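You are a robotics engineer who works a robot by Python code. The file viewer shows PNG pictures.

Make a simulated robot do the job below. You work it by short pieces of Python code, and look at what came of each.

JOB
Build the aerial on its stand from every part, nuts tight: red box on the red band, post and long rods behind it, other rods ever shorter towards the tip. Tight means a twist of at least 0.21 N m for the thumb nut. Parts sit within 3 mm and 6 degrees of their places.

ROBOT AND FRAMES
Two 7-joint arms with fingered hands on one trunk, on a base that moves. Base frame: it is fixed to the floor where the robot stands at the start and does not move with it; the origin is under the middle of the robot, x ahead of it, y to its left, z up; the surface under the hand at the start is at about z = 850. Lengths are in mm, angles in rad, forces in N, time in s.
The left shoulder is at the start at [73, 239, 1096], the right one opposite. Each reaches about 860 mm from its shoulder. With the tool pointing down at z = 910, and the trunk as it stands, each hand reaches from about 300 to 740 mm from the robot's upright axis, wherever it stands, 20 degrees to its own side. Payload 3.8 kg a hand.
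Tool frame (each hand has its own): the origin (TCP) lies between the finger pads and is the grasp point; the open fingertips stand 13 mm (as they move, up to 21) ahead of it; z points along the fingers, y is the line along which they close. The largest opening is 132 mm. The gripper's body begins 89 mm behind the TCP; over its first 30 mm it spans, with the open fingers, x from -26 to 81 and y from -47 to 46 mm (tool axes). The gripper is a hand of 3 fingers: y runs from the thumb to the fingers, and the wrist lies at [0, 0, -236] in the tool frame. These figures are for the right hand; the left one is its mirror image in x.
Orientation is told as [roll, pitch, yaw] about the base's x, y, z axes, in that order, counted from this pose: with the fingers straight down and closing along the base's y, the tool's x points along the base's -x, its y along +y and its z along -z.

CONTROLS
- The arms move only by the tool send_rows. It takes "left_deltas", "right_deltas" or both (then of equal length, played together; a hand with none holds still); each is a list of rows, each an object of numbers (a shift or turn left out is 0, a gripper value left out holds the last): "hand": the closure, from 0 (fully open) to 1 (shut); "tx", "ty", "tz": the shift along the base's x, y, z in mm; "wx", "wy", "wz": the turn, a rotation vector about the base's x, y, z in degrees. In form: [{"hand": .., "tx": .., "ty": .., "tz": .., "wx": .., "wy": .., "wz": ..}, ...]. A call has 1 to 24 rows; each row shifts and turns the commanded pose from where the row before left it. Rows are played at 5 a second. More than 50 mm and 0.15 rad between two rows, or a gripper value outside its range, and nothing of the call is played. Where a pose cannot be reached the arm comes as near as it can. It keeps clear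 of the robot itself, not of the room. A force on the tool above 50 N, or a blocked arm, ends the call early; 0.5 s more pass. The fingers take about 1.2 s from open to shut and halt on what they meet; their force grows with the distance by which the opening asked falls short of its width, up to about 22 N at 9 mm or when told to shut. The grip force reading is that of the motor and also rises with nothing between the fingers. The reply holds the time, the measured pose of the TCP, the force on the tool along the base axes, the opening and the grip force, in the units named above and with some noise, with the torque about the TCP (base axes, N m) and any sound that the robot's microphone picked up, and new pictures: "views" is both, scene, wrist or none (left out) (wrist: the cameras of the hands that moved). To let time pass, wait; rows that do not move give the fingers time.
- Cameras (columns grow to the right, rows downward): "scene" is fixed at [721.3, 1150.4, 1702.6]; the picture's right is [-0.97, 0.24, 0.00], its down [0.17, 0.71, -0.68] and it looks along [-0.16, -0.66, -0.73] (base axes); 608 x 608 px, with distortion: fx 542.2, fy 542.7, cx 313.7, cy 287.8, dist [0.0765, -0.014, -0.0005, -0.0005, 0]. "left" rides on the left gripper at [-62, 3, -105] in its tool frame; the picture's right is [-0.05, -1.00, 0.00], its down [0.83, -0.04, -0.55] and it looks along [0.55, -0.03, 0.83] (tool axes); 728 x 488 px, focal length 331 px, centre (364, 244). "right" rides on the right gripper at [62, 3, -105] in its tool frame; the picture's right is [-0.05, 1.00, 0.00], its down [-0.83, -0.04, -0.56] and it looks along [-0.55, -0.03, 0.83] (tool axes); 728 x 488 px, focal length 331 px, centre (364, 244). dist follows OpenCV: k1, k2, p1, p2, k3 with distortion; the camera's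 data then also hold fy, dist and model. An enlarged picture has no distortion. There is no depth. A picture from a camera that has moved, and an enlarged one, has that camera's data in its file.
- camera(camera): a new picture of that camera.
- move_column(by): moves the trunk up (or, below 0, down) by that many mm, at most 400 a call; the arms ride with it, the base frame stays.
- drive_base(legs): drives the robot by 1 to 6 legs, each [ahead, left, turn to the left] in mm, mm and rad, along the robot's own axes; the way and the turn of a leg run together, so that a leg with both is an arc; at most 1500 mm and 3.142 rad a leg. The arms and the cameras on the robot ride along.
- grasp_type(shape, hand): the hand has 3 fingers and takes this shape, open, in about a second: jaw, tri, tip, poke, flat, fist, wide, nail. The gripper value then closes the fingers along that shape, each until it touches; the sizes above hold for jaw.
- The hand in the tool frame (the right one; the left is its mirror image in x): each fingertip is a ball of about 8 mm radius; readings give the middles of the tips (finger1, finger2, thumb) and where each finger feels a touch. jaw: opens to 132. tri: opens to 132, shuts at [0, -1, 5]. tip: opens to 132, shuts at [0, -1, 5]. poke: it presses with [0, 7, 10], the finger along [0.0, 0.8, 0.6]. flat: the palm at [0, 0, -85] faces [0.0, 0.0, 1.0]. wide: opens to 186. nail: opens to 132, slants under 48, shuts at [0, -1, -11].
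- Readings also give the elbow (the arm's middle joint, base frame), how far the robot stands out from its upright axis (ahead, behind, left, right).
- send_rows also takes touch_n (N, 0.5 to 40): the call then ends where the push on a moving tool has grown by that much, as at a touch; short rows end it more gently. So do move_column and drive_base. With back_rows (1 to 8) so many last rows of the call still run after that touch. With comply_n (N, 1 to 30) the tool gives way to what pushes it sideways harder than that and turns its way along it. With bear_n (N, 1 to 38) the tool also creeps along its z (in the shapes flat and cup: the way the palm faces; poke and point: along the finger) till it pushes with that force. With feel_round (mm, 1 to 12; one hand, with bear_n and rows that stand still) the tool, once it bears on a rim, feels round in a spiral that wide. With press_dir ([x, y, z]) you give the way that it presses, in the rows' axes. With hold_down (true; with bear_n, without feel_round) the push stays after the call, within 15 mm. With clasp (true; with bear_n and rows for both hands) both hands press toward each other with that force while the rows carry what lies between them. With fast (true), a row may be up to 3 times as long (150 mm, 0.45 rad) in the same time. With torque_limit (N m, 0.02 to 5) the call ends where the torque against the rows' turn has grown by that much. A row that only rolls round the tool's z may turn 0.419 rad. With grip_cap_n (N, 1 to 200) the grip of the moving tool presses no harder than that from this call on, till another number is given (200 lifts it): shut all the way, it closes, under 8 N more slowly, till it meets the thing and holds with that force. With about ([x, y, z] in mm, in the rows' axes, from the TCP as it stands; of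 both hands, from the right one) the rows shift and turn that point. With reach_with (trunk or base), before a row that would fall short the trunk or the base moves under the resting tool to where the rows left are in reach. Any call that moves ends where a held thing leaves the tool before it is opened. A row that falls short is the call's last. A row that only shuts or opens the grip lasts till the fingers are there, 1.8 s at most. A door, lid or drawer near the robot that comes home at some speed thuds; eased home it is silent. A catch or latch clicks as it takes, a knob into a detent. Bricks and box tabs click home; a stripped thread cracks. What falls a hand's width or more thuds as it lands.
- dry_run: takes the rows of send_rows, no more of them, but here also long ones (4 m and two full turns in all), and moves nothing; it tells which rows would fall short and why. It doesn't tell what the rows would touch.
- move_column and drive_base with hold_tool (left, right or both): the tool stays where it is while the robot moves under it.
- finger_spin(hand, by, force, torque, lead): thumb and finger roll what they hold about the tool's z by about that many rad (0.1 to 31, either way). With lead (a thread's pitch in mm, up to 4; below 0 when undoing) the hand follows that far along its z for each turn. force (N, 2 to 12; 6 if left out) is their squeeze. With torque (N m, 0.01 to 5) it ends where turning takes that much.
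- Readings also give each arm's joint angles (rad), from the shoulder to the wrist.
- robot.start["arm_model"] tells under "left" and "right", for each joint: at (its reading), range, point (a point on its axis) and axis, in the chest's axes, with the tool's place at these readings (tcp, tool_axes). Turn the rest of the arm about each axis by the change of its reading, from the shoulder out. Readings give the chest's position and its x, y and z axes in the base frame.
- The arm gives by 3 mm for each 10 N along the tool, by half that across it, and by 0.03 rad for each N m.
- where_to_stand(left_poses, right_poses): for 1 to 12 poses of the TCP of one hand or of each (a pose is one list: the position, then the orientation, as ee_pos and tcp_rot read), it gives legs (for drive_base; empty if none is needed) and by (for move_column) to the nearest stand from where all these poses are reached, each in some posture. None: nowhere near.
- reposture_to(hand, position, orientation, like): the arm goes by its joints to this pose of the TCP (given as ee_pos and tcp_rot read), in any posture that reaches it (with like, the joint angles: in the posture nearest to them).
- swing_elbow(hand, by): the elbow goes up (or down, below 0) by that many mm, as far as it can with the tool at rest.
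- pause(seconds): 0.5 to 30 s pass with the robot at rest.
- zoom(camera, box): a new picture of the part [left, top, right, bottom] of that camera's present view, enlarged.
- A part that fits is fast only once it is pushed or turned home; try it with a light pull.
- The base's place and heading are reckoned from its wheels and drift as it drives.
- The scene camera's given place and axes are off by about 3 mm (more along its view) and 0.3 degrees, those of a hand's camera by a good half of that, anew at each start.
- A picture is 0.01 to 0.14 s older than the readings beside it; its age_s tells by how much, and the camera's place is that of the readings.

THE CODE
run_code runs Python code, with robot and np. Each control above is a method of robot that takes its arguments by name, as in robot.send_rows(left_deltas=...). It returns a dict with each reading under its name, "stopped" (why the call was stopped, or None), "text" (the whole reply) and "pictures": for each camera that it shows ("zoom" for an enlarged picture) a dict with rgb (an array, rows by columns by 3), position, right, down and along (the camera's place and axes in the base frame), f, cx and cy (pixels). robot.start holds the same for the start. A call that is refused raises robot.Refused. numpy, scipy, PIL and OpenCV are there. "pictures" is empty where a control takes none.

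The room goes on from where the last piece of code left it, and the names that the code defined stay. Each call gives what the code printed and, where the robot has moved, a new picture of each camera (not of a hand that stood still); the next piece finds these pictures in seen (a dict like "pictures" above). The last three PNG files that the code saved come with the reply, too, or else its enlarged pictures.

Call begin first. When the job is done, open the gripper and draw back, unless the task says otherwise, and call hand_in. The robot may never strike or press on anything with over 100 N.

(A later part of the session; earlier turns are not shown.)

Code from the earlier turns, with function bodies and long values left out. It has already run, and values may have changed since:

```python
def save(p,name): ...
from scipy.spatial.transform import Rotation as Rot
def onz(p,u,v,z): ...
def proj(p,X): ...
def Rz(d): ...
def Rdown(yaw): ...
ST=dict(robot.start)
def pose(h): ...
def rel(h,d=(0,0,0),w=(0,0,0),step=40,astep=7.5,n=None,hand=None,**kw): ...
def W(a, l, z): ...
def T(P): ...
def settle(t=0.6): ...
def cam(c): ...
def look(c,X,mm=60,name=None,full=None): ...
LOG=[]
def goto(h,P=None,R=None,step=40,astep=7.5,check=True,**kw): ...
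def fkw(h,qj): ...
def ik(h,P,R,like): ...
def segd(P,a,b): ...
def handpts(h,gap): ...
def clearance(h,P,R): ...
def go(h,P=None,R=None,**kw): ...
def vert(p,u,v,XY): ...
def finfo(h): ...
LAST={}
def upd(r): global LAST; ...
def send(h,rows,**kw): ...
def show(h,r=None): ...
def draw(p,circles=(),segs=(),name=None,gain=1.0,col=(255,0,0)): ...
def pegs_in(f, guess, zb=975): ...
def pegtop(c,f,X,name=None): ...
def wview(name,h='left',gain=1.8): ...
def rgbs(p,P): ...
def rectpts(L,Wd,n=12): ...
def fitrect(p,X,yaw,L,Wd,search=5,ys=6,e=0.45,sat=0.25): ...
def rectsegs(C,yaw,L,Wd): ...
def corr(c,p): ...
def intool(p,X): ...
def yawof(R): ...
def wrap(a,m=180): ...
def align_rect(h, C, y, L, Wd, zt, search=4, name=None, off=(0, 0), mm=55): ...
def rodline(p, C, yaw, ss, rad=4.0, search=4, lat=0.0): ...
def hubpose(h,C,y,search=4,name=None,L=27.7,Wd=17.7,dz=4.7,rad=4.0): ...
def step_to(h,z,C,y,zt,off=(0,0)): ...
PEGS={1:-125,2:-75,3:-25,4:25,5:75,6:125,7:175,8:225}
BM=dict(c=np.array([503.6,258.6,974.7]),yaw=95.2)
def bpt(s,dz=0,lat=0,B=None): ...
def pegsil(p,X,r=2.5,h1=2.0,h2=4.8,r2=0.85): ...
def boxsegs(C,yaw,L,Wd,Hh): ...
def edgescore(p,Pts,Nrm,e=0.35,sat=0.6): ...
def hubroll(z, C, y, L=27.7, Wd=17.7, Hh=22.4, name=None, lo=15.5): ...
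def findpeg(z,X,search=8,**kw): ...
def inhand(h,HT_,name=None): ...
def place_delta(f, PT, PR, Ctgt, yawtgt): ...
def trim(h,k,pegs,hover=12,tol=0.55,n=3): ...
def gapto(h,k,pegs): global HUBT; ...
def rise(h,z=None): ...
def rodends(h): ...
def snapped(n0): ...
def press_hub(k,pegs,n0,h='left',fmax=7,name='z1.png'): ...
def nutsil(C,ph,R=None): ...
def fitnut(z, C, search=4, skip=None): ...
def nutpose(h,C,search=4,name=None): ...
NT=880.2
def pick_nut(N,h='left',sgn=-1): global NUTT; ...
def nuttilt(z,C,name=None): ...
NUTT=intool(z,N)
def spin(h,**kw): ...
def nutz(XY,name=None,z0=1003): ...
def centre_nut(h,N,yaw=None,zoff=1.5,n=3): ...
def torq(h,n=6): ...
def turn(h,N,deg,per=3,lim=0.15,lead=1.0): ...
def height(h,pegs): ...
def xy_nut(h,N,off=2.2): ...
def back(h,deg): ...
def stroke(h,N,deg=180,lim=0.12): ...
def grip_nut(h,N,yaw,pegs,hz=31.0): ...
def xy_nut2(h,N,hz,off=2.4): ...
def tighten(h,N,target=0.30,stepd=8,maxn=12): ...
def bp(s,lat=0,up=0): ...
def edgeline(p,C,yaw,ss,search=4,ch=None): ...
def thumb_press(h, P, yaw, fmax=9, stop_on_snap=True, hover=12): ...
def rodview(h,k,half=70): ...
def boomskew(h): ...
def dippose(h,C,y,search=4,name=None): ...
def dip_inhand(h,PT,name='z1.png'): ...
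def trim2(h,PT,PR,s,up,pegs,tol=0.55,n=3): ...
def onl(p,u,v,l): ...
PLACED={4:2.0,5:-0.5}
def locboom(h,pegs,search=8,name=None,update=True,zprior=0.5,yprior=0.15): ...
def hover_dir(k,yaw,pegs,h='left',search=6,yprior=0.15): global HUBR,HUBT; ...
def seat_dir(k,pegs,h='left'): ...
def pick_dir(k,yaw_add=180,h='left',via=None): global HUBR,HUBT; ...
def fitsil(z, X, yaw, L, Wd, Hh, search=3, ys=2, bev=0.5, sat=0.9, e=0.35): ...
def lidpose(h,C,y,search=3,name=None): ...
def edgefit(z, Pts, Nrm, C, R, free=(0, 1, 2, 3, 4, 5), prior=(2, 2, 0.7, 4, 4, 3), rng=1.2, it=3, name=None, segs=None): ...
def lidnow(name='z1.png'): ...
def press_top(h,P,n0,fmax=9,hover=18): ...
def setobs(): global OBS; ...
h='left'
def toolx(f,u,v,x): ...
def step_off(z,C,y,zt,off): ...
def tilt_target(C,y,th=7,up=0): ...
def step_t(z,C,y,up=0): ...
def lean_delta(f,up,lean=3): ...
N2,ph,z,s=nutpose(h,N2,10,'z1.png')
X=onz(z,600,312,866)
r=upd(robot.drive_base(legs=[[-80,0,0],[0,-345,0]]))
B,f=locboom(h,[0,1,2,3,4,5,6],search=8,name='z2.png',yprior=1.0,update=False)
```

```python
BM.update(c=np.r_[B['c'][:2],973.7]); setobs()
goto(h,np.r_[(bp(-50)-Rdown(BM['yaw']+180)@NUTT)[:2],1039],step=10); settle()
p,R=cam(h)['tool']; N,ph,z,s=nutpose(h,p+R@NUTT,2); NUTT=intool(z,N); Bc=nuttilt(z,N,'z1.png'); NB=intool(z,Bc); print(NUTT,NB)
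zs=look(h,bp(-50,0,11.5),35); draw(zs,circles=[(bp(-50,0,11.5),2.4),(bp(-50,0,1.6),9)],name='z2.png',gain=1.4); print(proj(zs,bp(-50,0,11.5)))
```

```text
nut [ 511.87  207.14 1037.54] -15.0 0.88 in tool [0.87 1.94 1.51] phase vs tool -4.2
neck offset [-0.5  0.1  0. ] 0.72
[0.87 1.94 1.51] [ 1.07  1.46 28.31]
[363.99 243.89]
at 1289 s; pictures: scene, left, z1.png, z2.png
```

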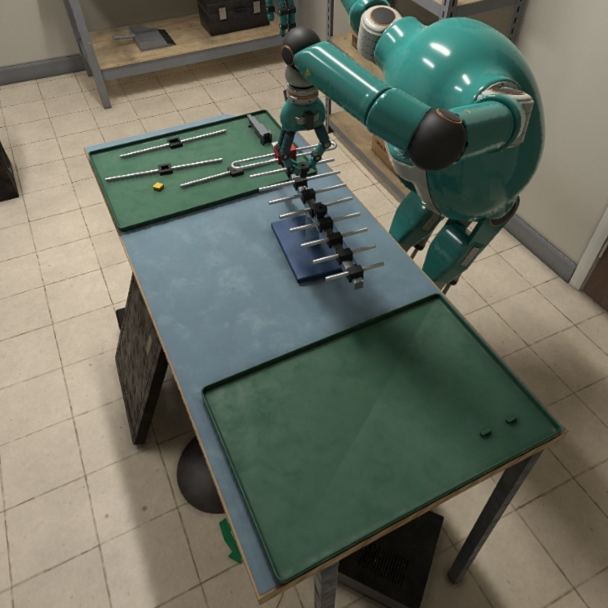

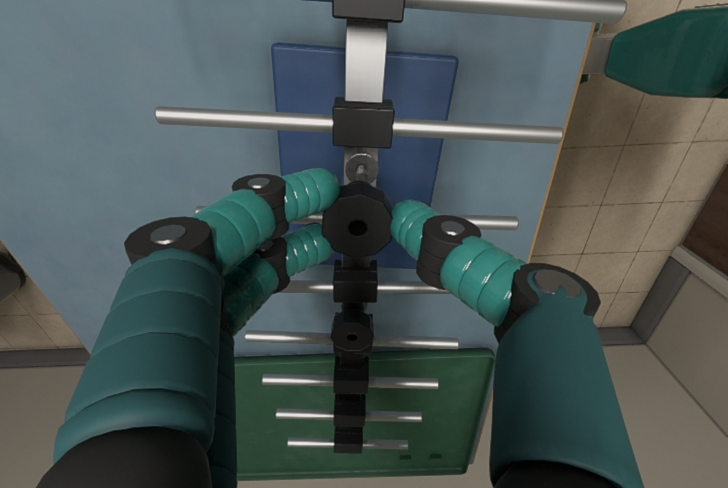

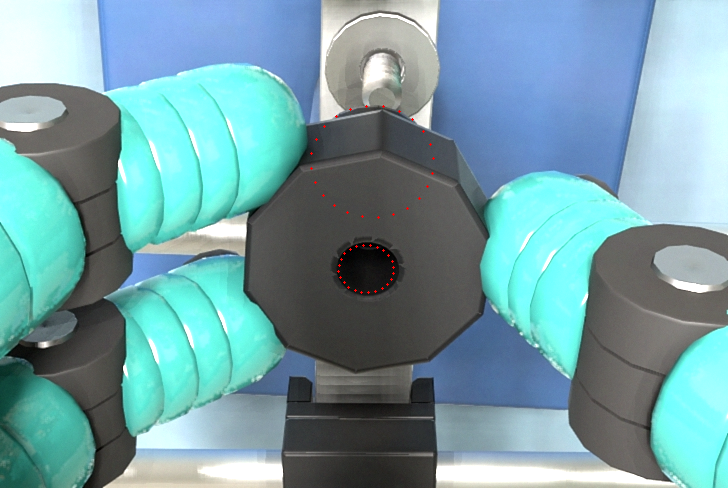

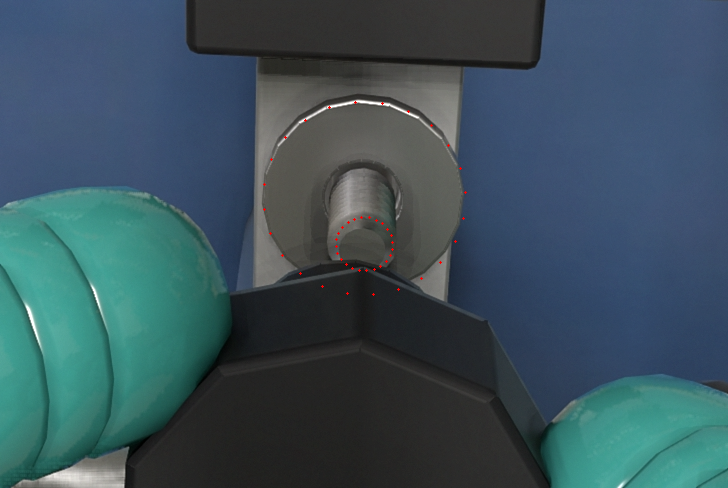

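```python
St=onz(zs,362,248,985.2); p,R=zs['tool']; print('stud in tool',intool(zs,St))
d=St-(p+R@NB); print(d)
rel(h,(d[0],d[1],0),n=2); rel(h,(0,0,d[2]+4),step=4,touch_n=3); settle(); show(h)
B,f=locboom(h,[1,2],search=3,update=False,name='z2.png'); p,R=f['tool']; print('neck - stud (by hubs)',p+R@NB-bpt(-50,11.5,B=B))
r=rel(h,(0,0,-16),step=1,touch_n=2.5); settle(); show(h); finfo(h)
p,R=cam(h)['tool']; N,ph,z,s=nutpose(h,p+R@NUTT,2,'z1.png'); print('nut top over boom',N[2]-973.7)
```

```text
stud in tool [ 2.78  0.18 53.85]
[ -1.48   1.49 -25.54]
left pos [ 507.6  207.2 1018. ] rpy [  0.1  -0.1 -82.7] F [-0.1  -0.11  0.  ] T [0.02, 0.02, 0.02] gap 20.4 gf 8.0
boom [2] [502.88 257.54 973.7   97.25] max res/sigma 0.0
neck - stud (by hubs) [-0.28  0.45  4.32]
STOPPED: stopped in row 12 (left hand): the force on the tool changed by as much as was asked; the commanded pose now l
left pos [ 508.5  208.9 1006.6] rpy [  0.1  -0.1 -82.7] F [-0.75  0.98 -0.29] T [0.03, -0.02, 0.02] gap 19.5 gf 9.4
  tips [[-12.3, 15.4, 5.2], [12.0, 17.7, 5.0], [0.0, -19.2, 3.8]] touch [[-9.3, 11.0, 5.2], [9.7, 11.1, 4.4], [1.2, -12.4, 4.0]]
nut [ 509.72  209.87 1005.46] -14.0 0.85 in tool [1.09 1.77 1.51] phase vs tool -3.3
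nut top over boom 31.76381096346995
at 1295 s; pictures: scene, left, z2.png, z1.png
```

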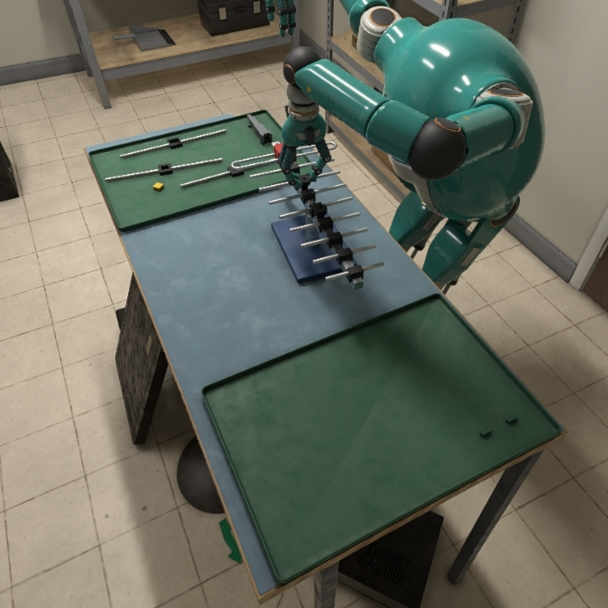

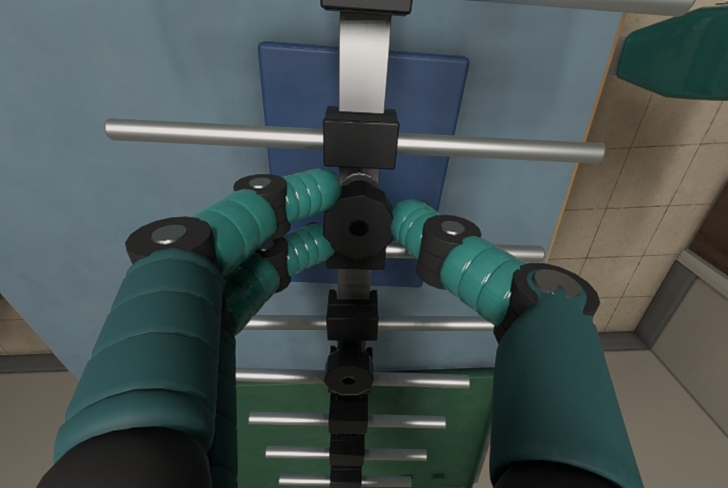

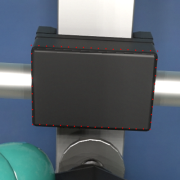

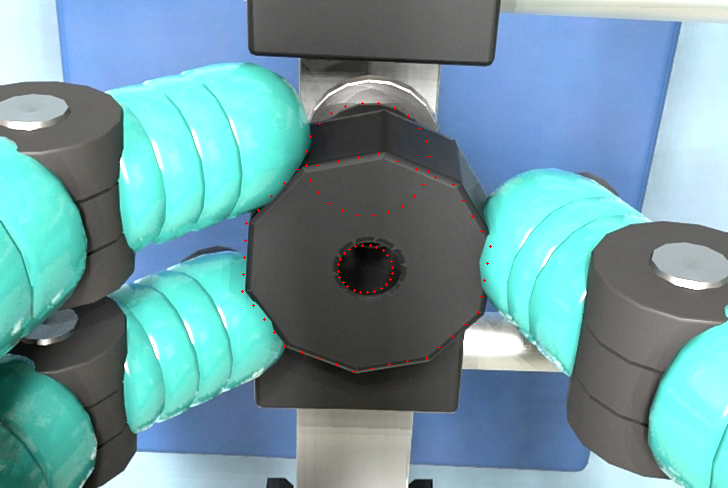

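```python
n0=len(LOG)
send(h,[dict(tx=-0.2,ty=0.3,tz=-1.0),{},{},{}]); show(h)
turn(h,N,88,per=4,lim=0.12,lead=1); torq(h,2)
turn(h,N,88,per=4,lim=0.12,lead=1); torq(h,2); finfo(h); print(ST[h+'_joint angles'])
print([l for t in LOG[n0:] for l in t.split('\n') if 'heard' in l])
```

```text
left pos [ 508.4  209.  1006.2] rpy [  0.1  -0.1 -82.7] F [-0.21  0.94  1.72] T [0.03, 0.0, 0.04] gap 19.7 gf 8.3
left pos [ 508.2  211.3 1005.9] rpy [  -0.1   -0.2 -171. ] F [-5.8  1.4  1.4] T [-0.02, 0.04, 0.0] gap 20.0 gf 12.0
torque [-0.01, 0.015, 0.03] force [-5.17  1.12  0.43] yaw -171.1
left pos [ 511.6  211.3 1005.3] rpy [  0.5  -0.1 101. ] F [-3.2  3.9 -0.9] T [0.04, 0.06, -0.01] gap 20.8 gf 12.2
torque [0.02, 0.045, 0.01] force [-3.85  4.7   0.55] yaw 101.0
  tips [[-11.8, 17.7, 4.9], [11.5, 19.0, 5.5], [0.1, -16.8, 4.6]] touch [[-9.5, 12.4, 4.7], [10.1, 13.7, 5.7], [0.5, -10.9, 3.9]]
[2.023, 0.979, -1.093, 1.819, 1.82, -1.787, -1.843]
[]
at 1307 s; pictures: scene, left
```

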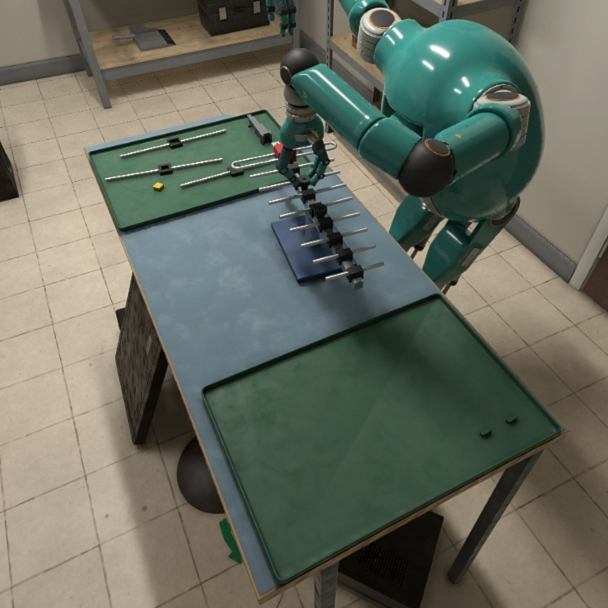

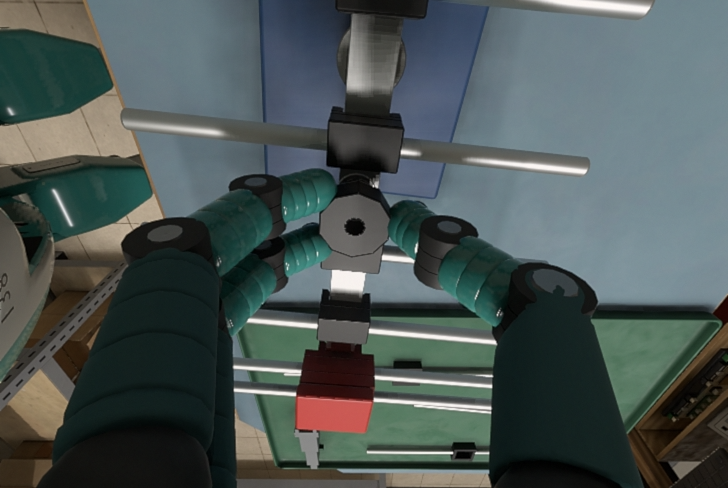

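```python
def relax(h,tol=1.0,n=3,k=0.25):
    for i in range(n):
        settle(0.5); F=np.array(LAST[h+'_mean force'])
        if np.hypot(*F[:2])<tol: break
        rel(h,(F[0]*k,F[1]*k,0),n=1)
    return F
print(relax(h))
for i in range(3):
    r=send(h,[dict(tz=0.5),{},{},{}]); show(h)
    if r[h+'_mean force'][2]<-1.8: break
send(h,[dict(tz=-0.5*(i+1)),{},{}]); show(h)
p,R=cam(h)['tool']; N,ph,z,s=nutpose(h,p+R@NUTT,2,'z1.png'); print('nut top over boom',N[2]-973.7)
```

```text
[-1.77  2.4   0.41]
left pos [ 511.3  211.7 1005.8] rpy [  0.4   0.  101.1] F [-0.44  0.   -2.04] T [0.0, -0.02, 0.01] gap 20.8 gf 12.0
left pos [ 511.3  211.7 1005.9] rpy [  0.4   0.  101.1] F [-0.51  0.16 -1.07] T [0.02, 0.01, -0.03] gap 20.1 gf 8.4
nut [ 509.23  209.14 1004.71] -11.0 0.96 in tool [1.44 2.15 1.51] phase vs tool -4.0
nut top over boom 31.01302858200586
at 1312 s; pictures: scene, z1.png
```

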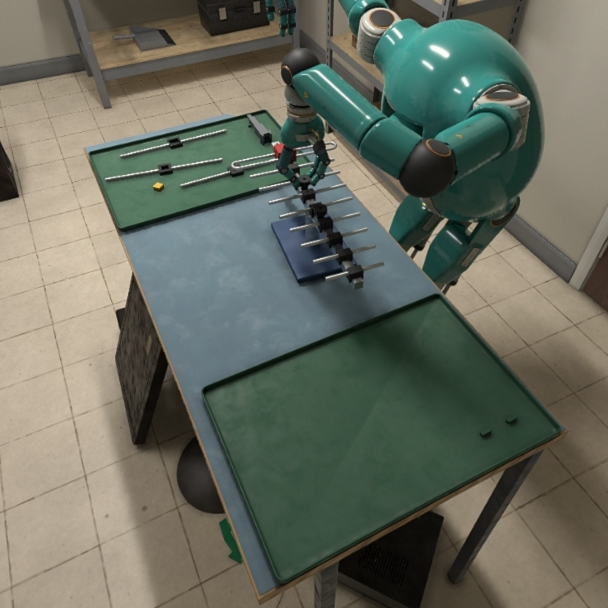

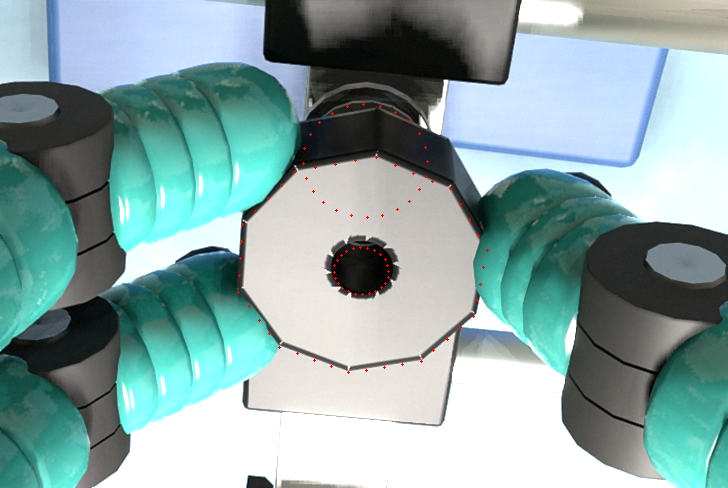

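```python
def heard(n0): return [l for t in LOG[n0:] for l in t.split('\n') if 'heard' in l]
def regrip(h,N,ntop,deg,hz,cap=12):
    # open, lift, turn back by deg about the nut, centre, lower, shut
    global NUTT
    send(h,[dict(hand=0.75),{}],grip_cap_n=200); rel(h,(0,0,4.0),n=2)
    n=int(np.ceil(deg/6.5))
    for i in range(0,n,24):
        ab=pose(h)[1]@np.r_[NUTT[:2],0]; send(h,[dict(wz=deg/n)]*min(24,n-i),about=ab.tolist())
    settle()
    for i in range(3):
        N,ph,z,s=nutpose(h,np.r_[N[:2],973.7+ntop],2); p,R=z['tool']
        d=N-R@np.array([0.3,2.2,0])-p; d[2]=0; dy=wrap(ph-yawof(R),36)
        if np.abs(d).max()<0.6 and abs(dy)<3: break
        Rt=Rdown(yawof(R)+(dy if abs(dy)>1.5 else 0)); w=np.degrees(Rot.from_matrix(Rt@R.T).as_rotvec()); w[np.abs(w)<0.4]=0
        rel(h,d*0.85,w); settle()
    send(h,[dict(hand=0.79)]); rel(h,(0,0,973.7+hz-p[2]),n=3); send(h,[dict(hand=1.0),{}],grip_cap_n=cap); settle(0.6); relax(h,1.5,2)
    N,ph,z,s=nutpose(h,np.r_[N[:2],973.7+ntop],2); NUTT=intool(z,N); show(h); finfo(h); return N
def stroke(h,deg,chunk=36,lim=0.12,lead=1.0):
    done=0
    while done<deg-1:
        c=min(chunk,deg-done); n=int(np.ceil(c/4)); y0=yawof(pose(h)[1])
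        r=send(h,[dict(wz=-c/n,tz=-lead*c/n/360)]*n,torque_limit=lim,about=(pose(h)[1]@np.r_[NUTT[:2],0]).tolist())
        F=relax(h,1.5,2); tz=ST[h+'_ft_torque'][2]; done+=wrap(y0-yawof(pose(h)[1]),360)
        print('  turned',round(done),'F',F,'Tz',tz,'z',pose(h)[0][2])
        if r['stopped'] or tz>lim: return done,True
    return done,False
TURNS=176/360; n0=len(LOG)
N=regrip(h,N,31.0,216,32.5); dn,tight=stroke(h,216); TURNS+=dn/360; print(TURNS,tight,heard(n0))
```

```text
nut [ 508.53  209.64 1004.7 ] -12.0 0.95 in tool [0.08 0.4  5.38] phase vs tool -5.0
nut [ 508.73  209.24 1004.7 ] -13.0 0.93 in tool [1.   2.16 5.58] phase vs tool -1.0
nut [ 508.73  209.54 1004.7 ] -9.0 0.89 in tool [1.21 2.19 0.85] phase vs tool 3.0
left pos [ 507.2  207.6 1005.1] rpy [  0.2  -0.1 -48. ] F [ 0.9  0.7 -0.1] T [0.0, -0.02, -0.03] gap 17.2 gf 12.2
  tips [[-12.0, 15.7, 5.7], [12.3, 17.6, 6.0], [-0.5, -17.4, 3.6]] touch [[-6.7, 13.0, 4.9], [8.5, 12.6, 4.4], [-0.9, -12.2, 3.9]]
  turned 36 F [-0.35 -0.55  0.31] Tz -0.01 z 1004.9
  turned 72 F [-1.48  0.06  0.15] Tz 0.01 z 1005.0
  turned 108 F [-1.33 -0.07  0.02] Tz 0.04 z 1006.3
  turned 144 F [ 0.11  0.13 -0.17] Tz 0.0 z 1005.5
  turned 180 F [ 0.11 -0.63  0.  ] Tz 0.01 z 1004.9
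  turned 216 F [-0.18 -0.67 -0.27] Tz 0.05 z 1005.0
1.0884550520696803 False []
at 1346 s; pictures: scene, left, 2513_zoom.png, 2517_zoom.png, 2527_zoom.png
```

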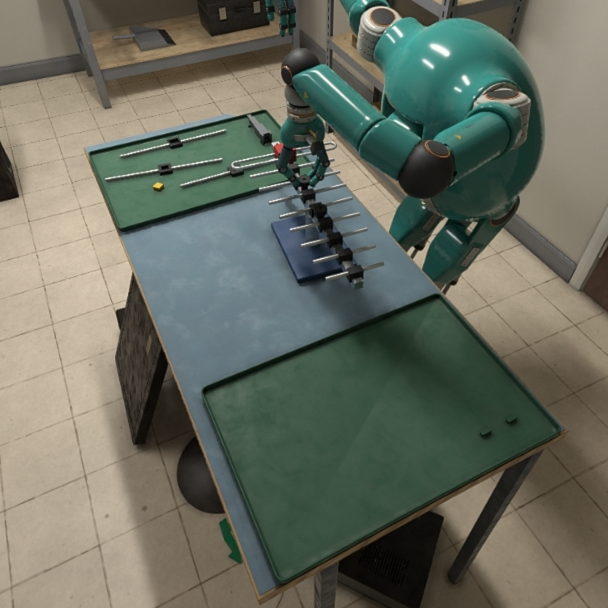

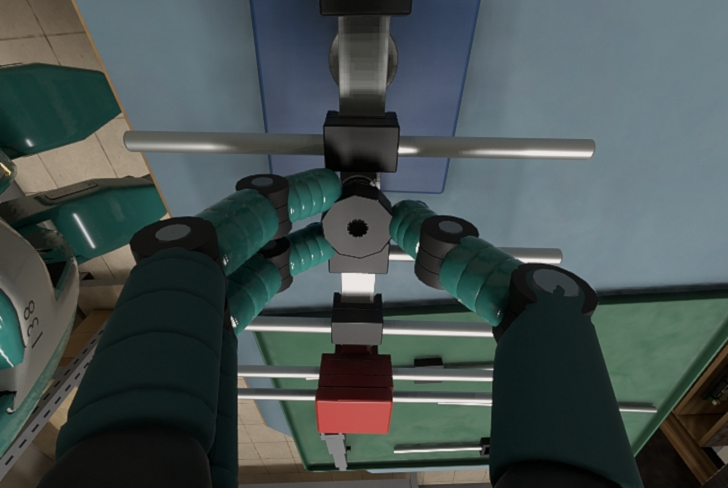

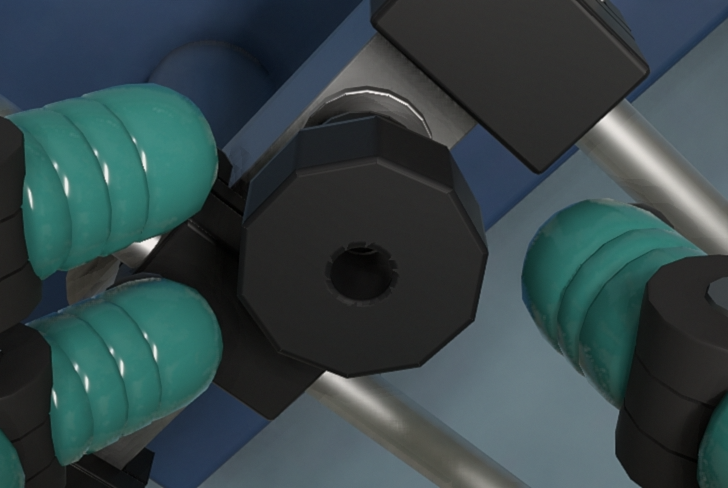

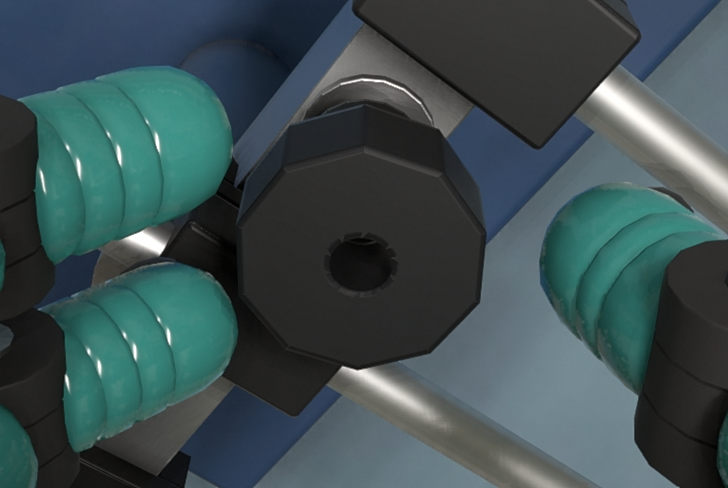

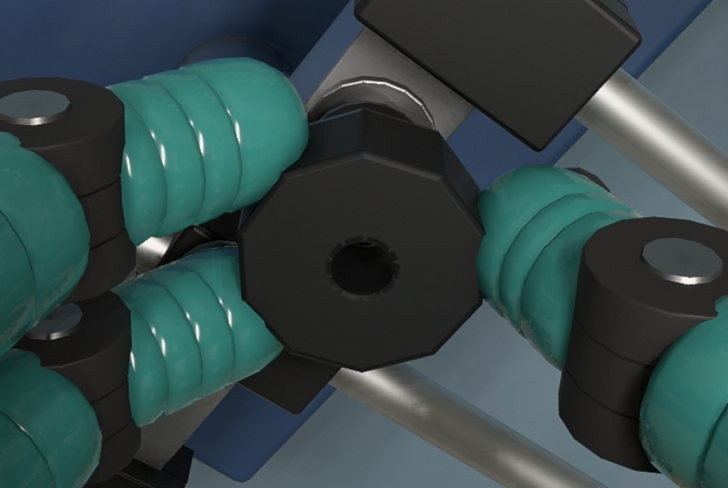

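```python
for k in range(4):
    ntop=max(31.5-TURNS,28.5)
    y=yawof(pose(h)[1])%360; deg=36*int((322-y)//36)
    N=regrip(h,N,ntop,deg,max(ntop+2.0,31.6)); dn,tight=stroke(h,min(216,(yawof(pose(h)[1])%360)-92),lead=0.0 if ntop<30 else 0.7); TURNS+=dn/360; print('TURNS',round(TURNS,2),tight,heard(n0))
    if tight or heard(n0): break
save(look(h,N,60),'z1.png')
```

```text
nut [ 509.53  208.54 1004.11] -5.0 0.89 in tool [-0.23  1.39  5.73] phase vs tool 7.1
nut [ 508.83  210.14 1004.11] -5.0 0.92 in tool [0.79 3.11 6.54] phase vs tool -0.1
nut [ 509.63  209.14 1004.11] -7.0 0.92 in tool [-0.12  1.84  6.02] phase vs tool -2.0
nut [ 509.33  210.34 1004.11] -3.0 0.88 in tool [-0.22  2.    0.92] phase vs tool 2.1
left pos [ 507.6  209.4 1004.2] rpy [  0.    0.3 -40.9] F [-0.14  0.5   0.06] T [0.0, 0.02, -0.02] gap 18.0 gf 12.0
  tips [[-12.3, 16.7, 5.0], [12.6, 17.7, 4.4], [-0.1, -16.7, 3.2]] touch [[-6.3, 12.9, 4.9], [7.7, 13.7, 5.0], [0.6, -10.9, 4.5]]
  turned 36 F [-0.2  -0.51  0.08] Tz 0.06 z 1005.9
  turned 72 F [ 0.29  0.32 -0.08] Tz -0.01 z 1005.3
  turned 108 F [-1.19  0.98  0.19] Tz 0.02 z 1005.1
  turned 144 F [-0.14  0.12 -0.13] Tz 0.04 z 1005.6
  turned 180 F [-0.35  0.61 -0.75] Tz 0.0 z 1006.3
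  turned 216 F [ 0.29 -0.79 -1.15] Tz 0.01 z 1005.6
TURNS 1.69 False []
nut [ 508.73  209.24 1003.51] -2.0 0.91 in tool [-1.08  1.22  6.47] phase vs tool 2.9
nut [ 509.23  209.74 1003.51] 0.0 0.92 in tool [-0.05  2.23  6.39] phase vs tool 2.4
nut [ 510.13  209.84 1003.51] -1.0 0.94 in tool [-0.39  1.91  1.1 ] phase vs tool 1.5
left pos [ 508.3  209.6 1004.2] rpy [ -0.2   0.  -38.4] F [ 0.34  0.92 -0.4 ] T [-0.02, -0.01, 0.0] gap 17.9 gf 8.3
  tips [[-12.3, 17.0, 4.5], [11.7, 17.8, 6.0], [-0.1, -18.6, 4.5]] touch [[-8.2, 11.5, 5.6], [7.3, 14.3, 6.2], [0.4, -10.6, 4.2]]
  turned 36 F [-0.35  0.28 -0.13] Tz 0.03 z 1003.8
  turned 72 F [-0.62  0.88 -0.32] Tz 0.03 z 1006.0
  turned 107 F [-1.13  1.32  0.25] Tz -0.01 z 1004.5
  turned 144 F [ 0.17  0.14 -0.18] Tz 0.02 z 1004.8
  turned 180 F [0.27 0.66 0.22] Tz 0.01 z 1005.7
  turned 215 F [0.96 0.72 0.29] Tz 0.05 z 1005.1
TURNS 2.29 False []
nut [ 509.33  208.64 1002.91] -2.0 0.87 in tool [-0.53  1.69  7.38] phase vs tool 0.0
nut [ 508.33  209.44 1002.91] -2.0 0.85 in tool [0.1  2.11 7.01] phase vs tool -0.1
nut [ 509.73  209.14 1002.91] -2.0 0.84 in tool [-0.28  2.66  1.55] phase vs tool -0.1
left pos [ 507.2  208.8 1003.5] rpy [  0.2  -0.1 -74. ] F [ 0.84  0.58 -0.03] T [0.01, -0.02, 0.02] gap 17.8 gf 8.4
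  tips [[-11.5, 16.8, 4.7], [12.2, 17.8, 6.0], [0.2, -17.9, 4.4]] touch [[-7.2, 13.9, 4.9], [7.3, 15.1, 6.4], [1.1, -11.3, 4.2]]
  turned 36 F [0.41 0.38 0.04] Tz 0.02 z 1005.1
  turned 72 F [-0.37  0.54 -0.1 ] Tz 0.03 z 1003.5
  turned 108 F [-0.95 -0.37  0.23] Tz 0.01 z 1004.5
  turned 144 F [ 0.27  0.96 -0.21] Tz 0.01 z 1005.2
  turned 180 F [-0.39  0.92  0.03] Tz 0.02 z 1004.5
  turned 194 F [-0.1  -0.5   0.43] Tz 0.0 z 1004.5
TURNS 2.82 False []
nut [ 509.23  208.74 1002.38] -16.0 0.93 in tool [-1.8   1.61  7.03] phase vs tool 0.0
nut [ 509.33  209.44 1002.38] -16.0 0.93 in tool [0.13 2.55 7.  ] phase vs tool -0.1
nut [ 508.83  209.14 1002.38] -16.0 0.87 in tool [0.09 1.75 2.2 ] phase vs tool -0.0
left pos [ 507.9  208.2 1003.4] rpy [  0.1   0.2 -51.9] F [1.19 0.84 0.17] T [0.01, -0.05, -0.01] gap 21.2 gf 7.8
  tips [[-11.2, 17.1, 4.7], [11.6, 19.3, 5.4], [0.3, -17.3, 3.2]] touch [[-7.8, 12.0, 4.7], [10.2, 14.0, 4.9], [2.2, -11.8, 2.5]]
  turned 36 F [ 0.26  0.06 -0.26] Tz 0.03 z 1004.0
  turned 72 F [-0.35  0.24  0.04] Tz 0.04 z 1005.0
  turned 108 F [-0.67  0.78  0.99] Tz -0.02 z 1005.4
  turned 144 F [-0.66  0.67  0.04] Tz 0.03 z 1004.8
  turned 180 F [0.02 1.39 0.41] Tz 0.06 z 1004.5
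  turned 216 F [0.54 3.13 0.35] Tz 0.03 z 1004.7
TURNS 3.42 False []
at 1487 s; pictures: scene, left, z1.png
```

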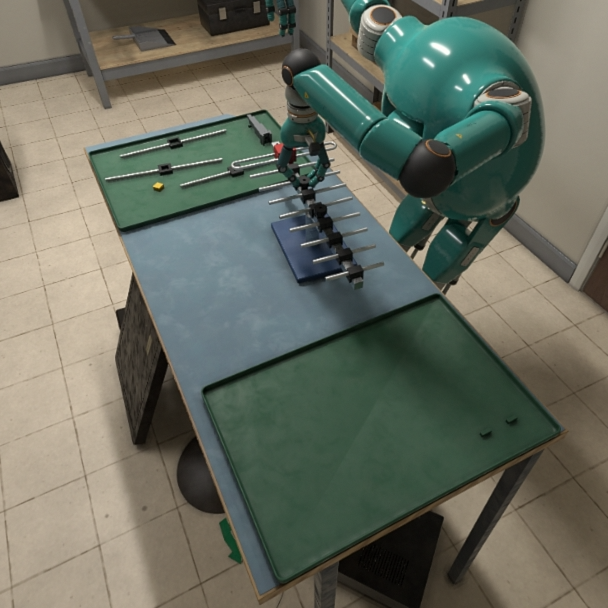

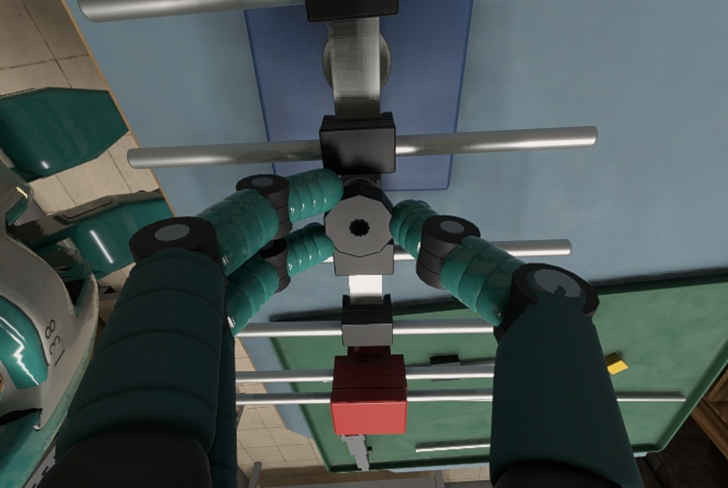

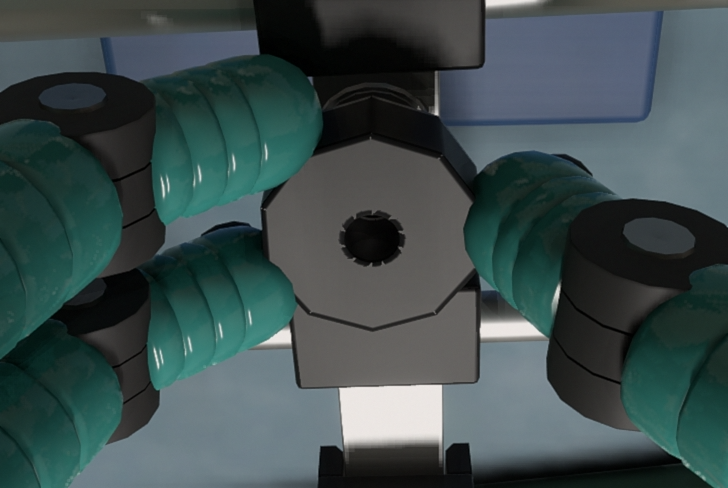

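```python
y=yawof(pose(h)[1])%360; deg=36*int((345-y)//36)
N=regrip(h,N,28.5,deg,31.2,cap=200); torq(h,4)
for k in range(10):
    dn,tight=stroke(h,18,chunk=18,lim=0.2,lead=0); TURNS+=dn/360; m=torq(h,4)
    if m[2]>0.17 or tight or heard(n0): break
finfo(h); print(TURNS,heard(n0)); N,ph,z,s=nutpose(h,N,2,'z1.png')
```

```text
nut [ 509.93  209.44 1002.2 ] -13.0 0.99 in tool [-1.97 -0.52  5.9 ] phase vs tool 2.9
nut [ 509.13  208.94 1002.2 ] -13.0 0.99 in tool [-0.23  2.28  5.75] phase vs tool 0.2
nut [ 509.43  210.34 1002.2 ] -11.0 0.83 in tool [-0.03  2.13  3.22] phase vs tool 2.3
left pos [ 509.1  208.  1004.8] rpy [ -0.1   0.1 -13.3] F [-0.43  0.74 -0.56] T [0.0, 0.0, 0.0] gap 19.9 gf 22.2
  tips [[-12.3, 16.7, 4.9], [12.4, 16.4, 5.1], [-0.1, -17.3, 3.8]] touch [[-7.2, 13.7, 5.3], [8.8, 12.5, 4.8], [-1.4, -10.8, 3.4]]
torque [0.025, 0.012, -0.045] force [-0.41  0.95  0.13] yaw -13.3
  turned 18 F [0.37 0.38 0.32] Tz 0.01 z 1003.9
torque [0.02, -0.015, 0.028] force [-0.05  0.11  0.14] yaw -31.1
  turned 18 F [-0.89 -0.25  0.04] Tz 0.03 z 1004.1
torque [0.002, 0.012, 0.015] force [-1.34  0.05 -0.58] yaw -48.8
  turned 18 F [-0.78 -0.2  -0.11] Tz 0.04 z 1005.7
torque [-0.005, -0.008, 0.012] force [-0.68 -0.03  0.02] yaw -66.9
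  turned 18 F [-0.36 -0.14 -0.14] Tz 0.01 z 1005.0
torque [0.0, -0.005, 0.012] force [-0.59 -0.04 -0.09] yaw -84.9
  turned 18 F [-0.21  0.08  0.03] Tz 0.03 z 1006.1
torque [-0.002, -0.005, 0.015] force [-0.6   0.51  0.08] yaw -102.8
  turned 18 F [-0.67  0.19 -1.41] Tz 0.04 z 1004.7
torque [-0.002, -0.003, 0.03] force [-0.83  0.23 -1.21] yaw -121.0
  turned 18 F [-0.06  0.08 -1.97] Tz 0.04 z 1004.8
torque [-0.005, 0.002, 0.025] force [-0.75 -0.19 -2.42] yaw -139.2
  turned 18 F [-1.35  0.14  0.01] Tz 0.03 z 1005.7
torque [-0.01, -0.01, 0.055] force [-1.01 -0.11  0.  ] yaw -156.9
  turned 18 F [ 0.51 -0.44 -0.25] Tz 0.02 z 1006.4
torque [-0.0, 0.01, 0.0] force [ 0.16 -0.26 -0.03] yaw -174.8
  turned 18 F [-0.47 -0.6   0.15] Tz 0.12 z 1005.1
torque [-0.008, 0.002, 0.11] force [-0.52 -0.57 -0.17] yaw 167.0
  tips [[-12.2, 17.7, 5.3], [12.2, 15.1, 3.5], [0.8, -17.1, 4.4]] touch [[-7.1, 12.8, 4.9], [8.4, 12.3, 3.9], [0.2, -11.1, 4.5]]
3.9234703611906276 []
nut [ 508.43  211.14 1002.2 ] -10.0 0.74 in tool [-1.25  1.43  3.5 ] phase vs tool 3.0
at 1547 s; pictures: scene, left, z1.png
```

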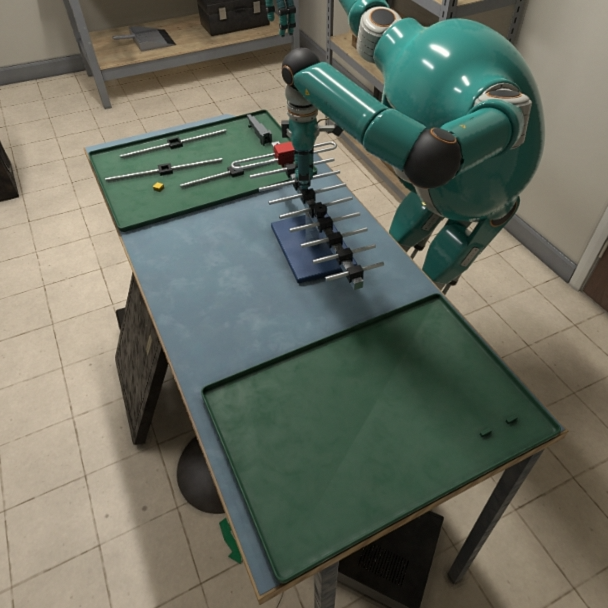

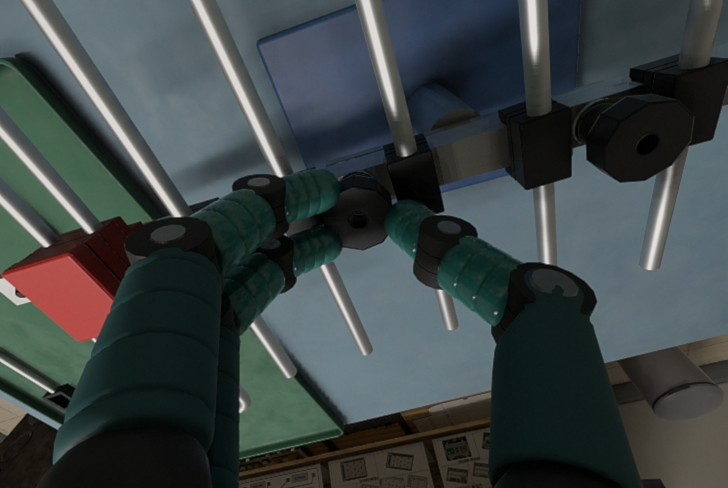

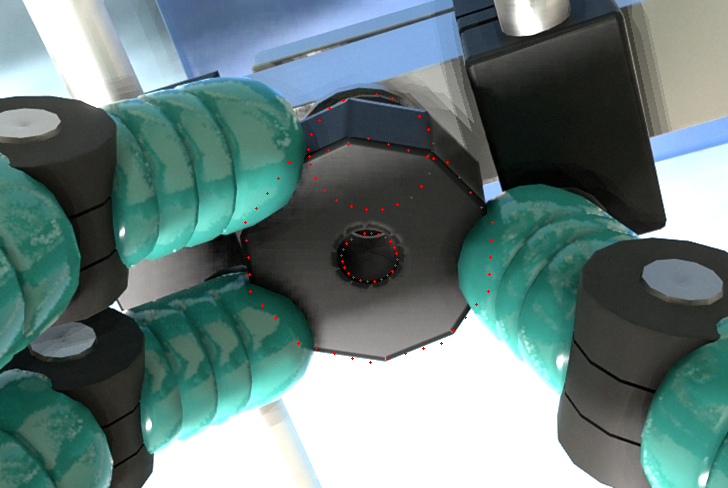

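```python
send(h,[dict(hand=0.75),{}],grip_cap_n=200); rel(h,(0,0,4.0),n=2); ab=pose(h)[1]@np.array([0,2.2,0]); send(h,[dict(wz=5.0)]*4,about=ab.tolist()); settle()
B,f=locboom(h,[1,2,3,4],search=3,update=False,name='z2.png',zprior=2); print('tcp over boom',f['tool'][0][2]-B['c'][2],'read',pose(h)[0][2]-973.7)
zz=look(h,N,70,'z1.png'); torq(h,6)
```

```text
Traceback (most recent call last):
  File "code164", line 2, in <module>
    B,f=locboom(h,[1,2,3,4],search=3,update=False,name='z2.png',zprior=2); print('tcp over boom',f['tool'][0][2]-B['c'][2],'read',pose(h)[0][2]-973.7)
        ~~~~~~~^^^^^^^^^^^^^^^^^^^^^^^^^^^^^^^^^^^^^^^^^^^^^^^^^^^^^^^^^^
  File "code97", line 19, in locboom
    if len(obs)<1: raise Short('no features')
                   ^^^^^^^^^^^^^^^^^^^^^^^^^^
Short: no features
at 1551 s; pictures: scene, left, z2.png
```

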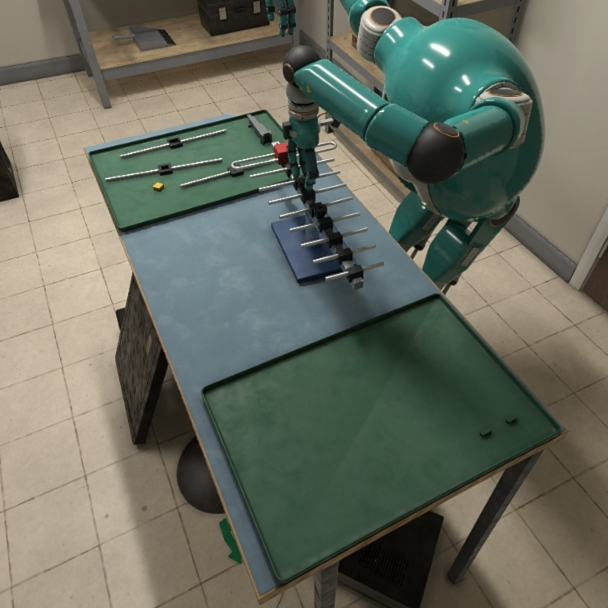

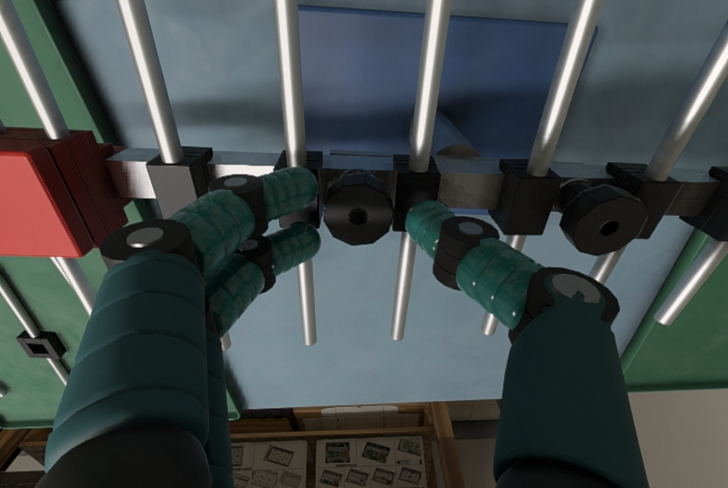

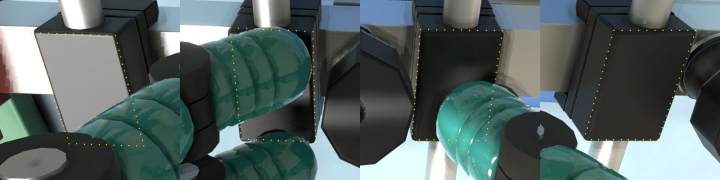

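```python
def height2(h,ks,ss=None):
    f=cam(h); Cs=[]
    for k in ks:
        X=bp(PEGS[k],0,14.5); z=look(h,X,50,full=f); C,y,sc=fitrect(z,X,BM['yaw']+90+PLACED[k],27.7,17.7,search=3,ys=0,sat=0.6,e=0.35); Cs.append(C); print(k,C-X,sc)
    L=np.linalg.norm(Cs[0]-Cs[1]); L0=abs(PEGS[ks[0]]-PEGS[ks[1]]); dz=f['position'][2]-Cs[0][2]
    v=f['tool'][0][2]-973.7+dz*(L0/L-1); print('spacing',L,'tcp over boom',round(v,2),'read',round(f['tool'][0][2]-973.7,2)); return v,f
v,f=height2(h,[1,4])
X=onz(f,609,228,973.7+28.5); X2=onz(f,357,215,973.7+28.5); print('nut spacing',np.linalg.norm(X-X2))
za=look(h,bp(50,0,28.5),40,full=f); zb=look(h,bp(-50,0,28.5),40,full=f)
Ca=fitnut(za,bp(50,0,28.5),3); Cb=fitnut(zb,bp(-50,0,28.5),3); print(Ca,Cb, Rz(BM['yaw']).T@(Ca[0]-bp(50)),Rz(BM['yaw']).T@(Cb[0]-bp(-50)))
draw(zb,segs=nutsil(*Cb[:2]),name='z1.png',gain=2); torq(h,6)
```

```text
1 [0.4 0.1 0. ] 0.63
4 [-0.9  1.2  0. ] 0.71
spacing 151.25957593101742 tcp over boom 35.69 read 36.75
nut spacing 101.14310621088796
(array([ 497.27,  309.74, 1002.2 ]), np.float64(12.0), 0.9) (array([ 508.79,  209.84, 1002.2 ]), np.float64(-1.0), 0.96) [ 2.17 -0.38 28.5 ] [ 1.61  0.8  28.5 ]
torque [-0.003, -0.005, -0.02] force [ 0.01 -0.1   0.12] yaw -173.3
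at 1554 s; pictures: scene, z1.png
```

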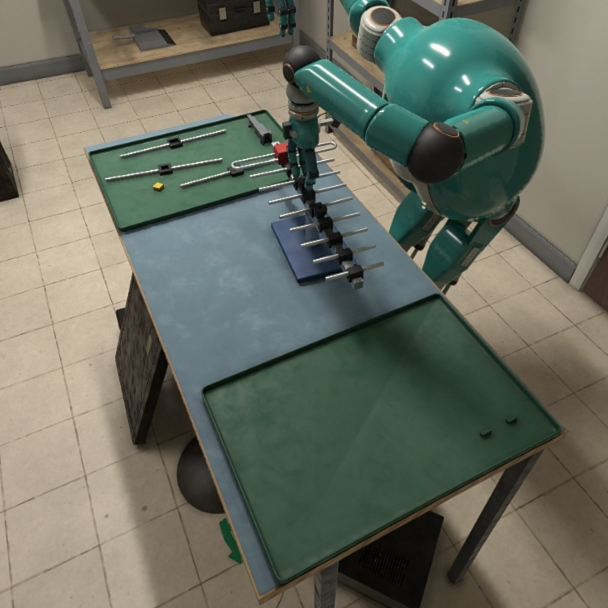

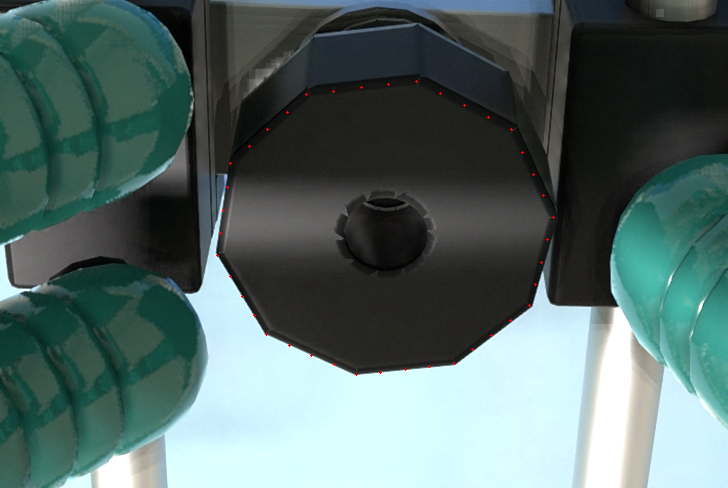

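```python
rel(h,(0,0,-3.0),n=2); NUTT=np.array([0,2.2,2]); n0=len(LOG)
N=regrip(h,Cb[0],28.5,136,30.6,cap=200); torq(h,4)
def tighten2(h,N,target=0.28,stepd=10,maxn=10):
    ms=[]
    for i in range(maxn):
        r=send(h,[dict(wz=-stepd/4)]*4,about=(pose(h)[1]@np.r_[NUTT[:2],0]).tolist(),torque_limit=0.25)
        relax(h,2.0,2); m=torq(h,6); ms.append(m[2])
        if m[2]>=target or r['stopped'] or heard(n0): break
        if len(ms)>3 and ms[-1]<max(ms)-0.04: print('slipping?'); break
    finfo(h); return ms
ms=tighten2(h,N); print(heard(n0)); N,ph,z,s=nutpose(h,N,2,'z1.png')
```

```text
nut [ 509.19  208.34 1002.2 ] -3.0 0.92 in tool [-0.97  1.92  8.75] phase vs tool -2.0
nut [ 509.49  208.84 1002.2 ] -2.0 0.9 in tool [0.29 2.31 8.03] phase vs tool 0.9
nut [ 510.49  208.84 1002.2 ] -1.0 0.87 in tool [0.58 2.45 1.54] phase vs tool 1.9
left pos [ 509.6  206.8 1003.3] rpy [  0.    0.2 -38.8] F [0.74 0.72 0.28] T [0.03, -0.03, 0.04] gap 18.5 gf 15.7
  tips [[-12.2, 16.6, 5.3], [12.1, 18.5, 5.9], [0.5, -17.2, 4.7]] touch [[-7.7, 13.2, 4.8], [9.6, 13.4, 5.6], [1.1, -11.1, 4.3]]
torque [0.025, -0.017, 0.028] force [0.23 0.28 0.38] yaw -38.8
torque [0.032, 0.002, 0.08] force [-1.58  0.27  0.01] yaw -48.7
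torque [0.013, 0.002, 0.092] force [-0.59  0.56 -0.06] yaw -59.0
torque [0.015, -0.035, 0.117] force [-0.02  0.72  0.09] yaw -68.8
torque [-0.012, 0.032, 0.143] force [0.34 0.39 0.01] yaw -79.0
torque [0.008, -0.027, 0.153] force [ 1.86 -0.44 -0.78] yaw -88.8
torque [-0.005, 0.007, 0.17] force [-0.68  0.21 -2.92] yaw -98.5
torque [0.023, 0.005, 0.197] force [ 0.86  2.36 -0.52] yaw -108.6
torque [-0.003, -0.007, 0.25] force [-0.19 -0.26 -0.58] yaw -118.5
torque [0.02, 0.008, 0.257] force [-0.36  0.18 -2.49] yaw -128.5
torque [0.055, -0.003, 0.29] force [ 0.56  2.25 -0.4 ] yaw -138.5
  tips [[-12.0, 18.2, 4.4], [12.0, 14.7, 4.6], [0.5, -17.2, 4.7]] touch [[-8.1, 14.6, 4.4], [8.0, 12.3, 5.3], [1.4, -10.9, 4.0]]
[]
nut [ 508.89  209.04 1002.2 ] -1.0 0.78 in tool [-2.3   2.19  1.81] phase vs tool -6.5
at 1621 s; pictures: scene, left, z1.png
```

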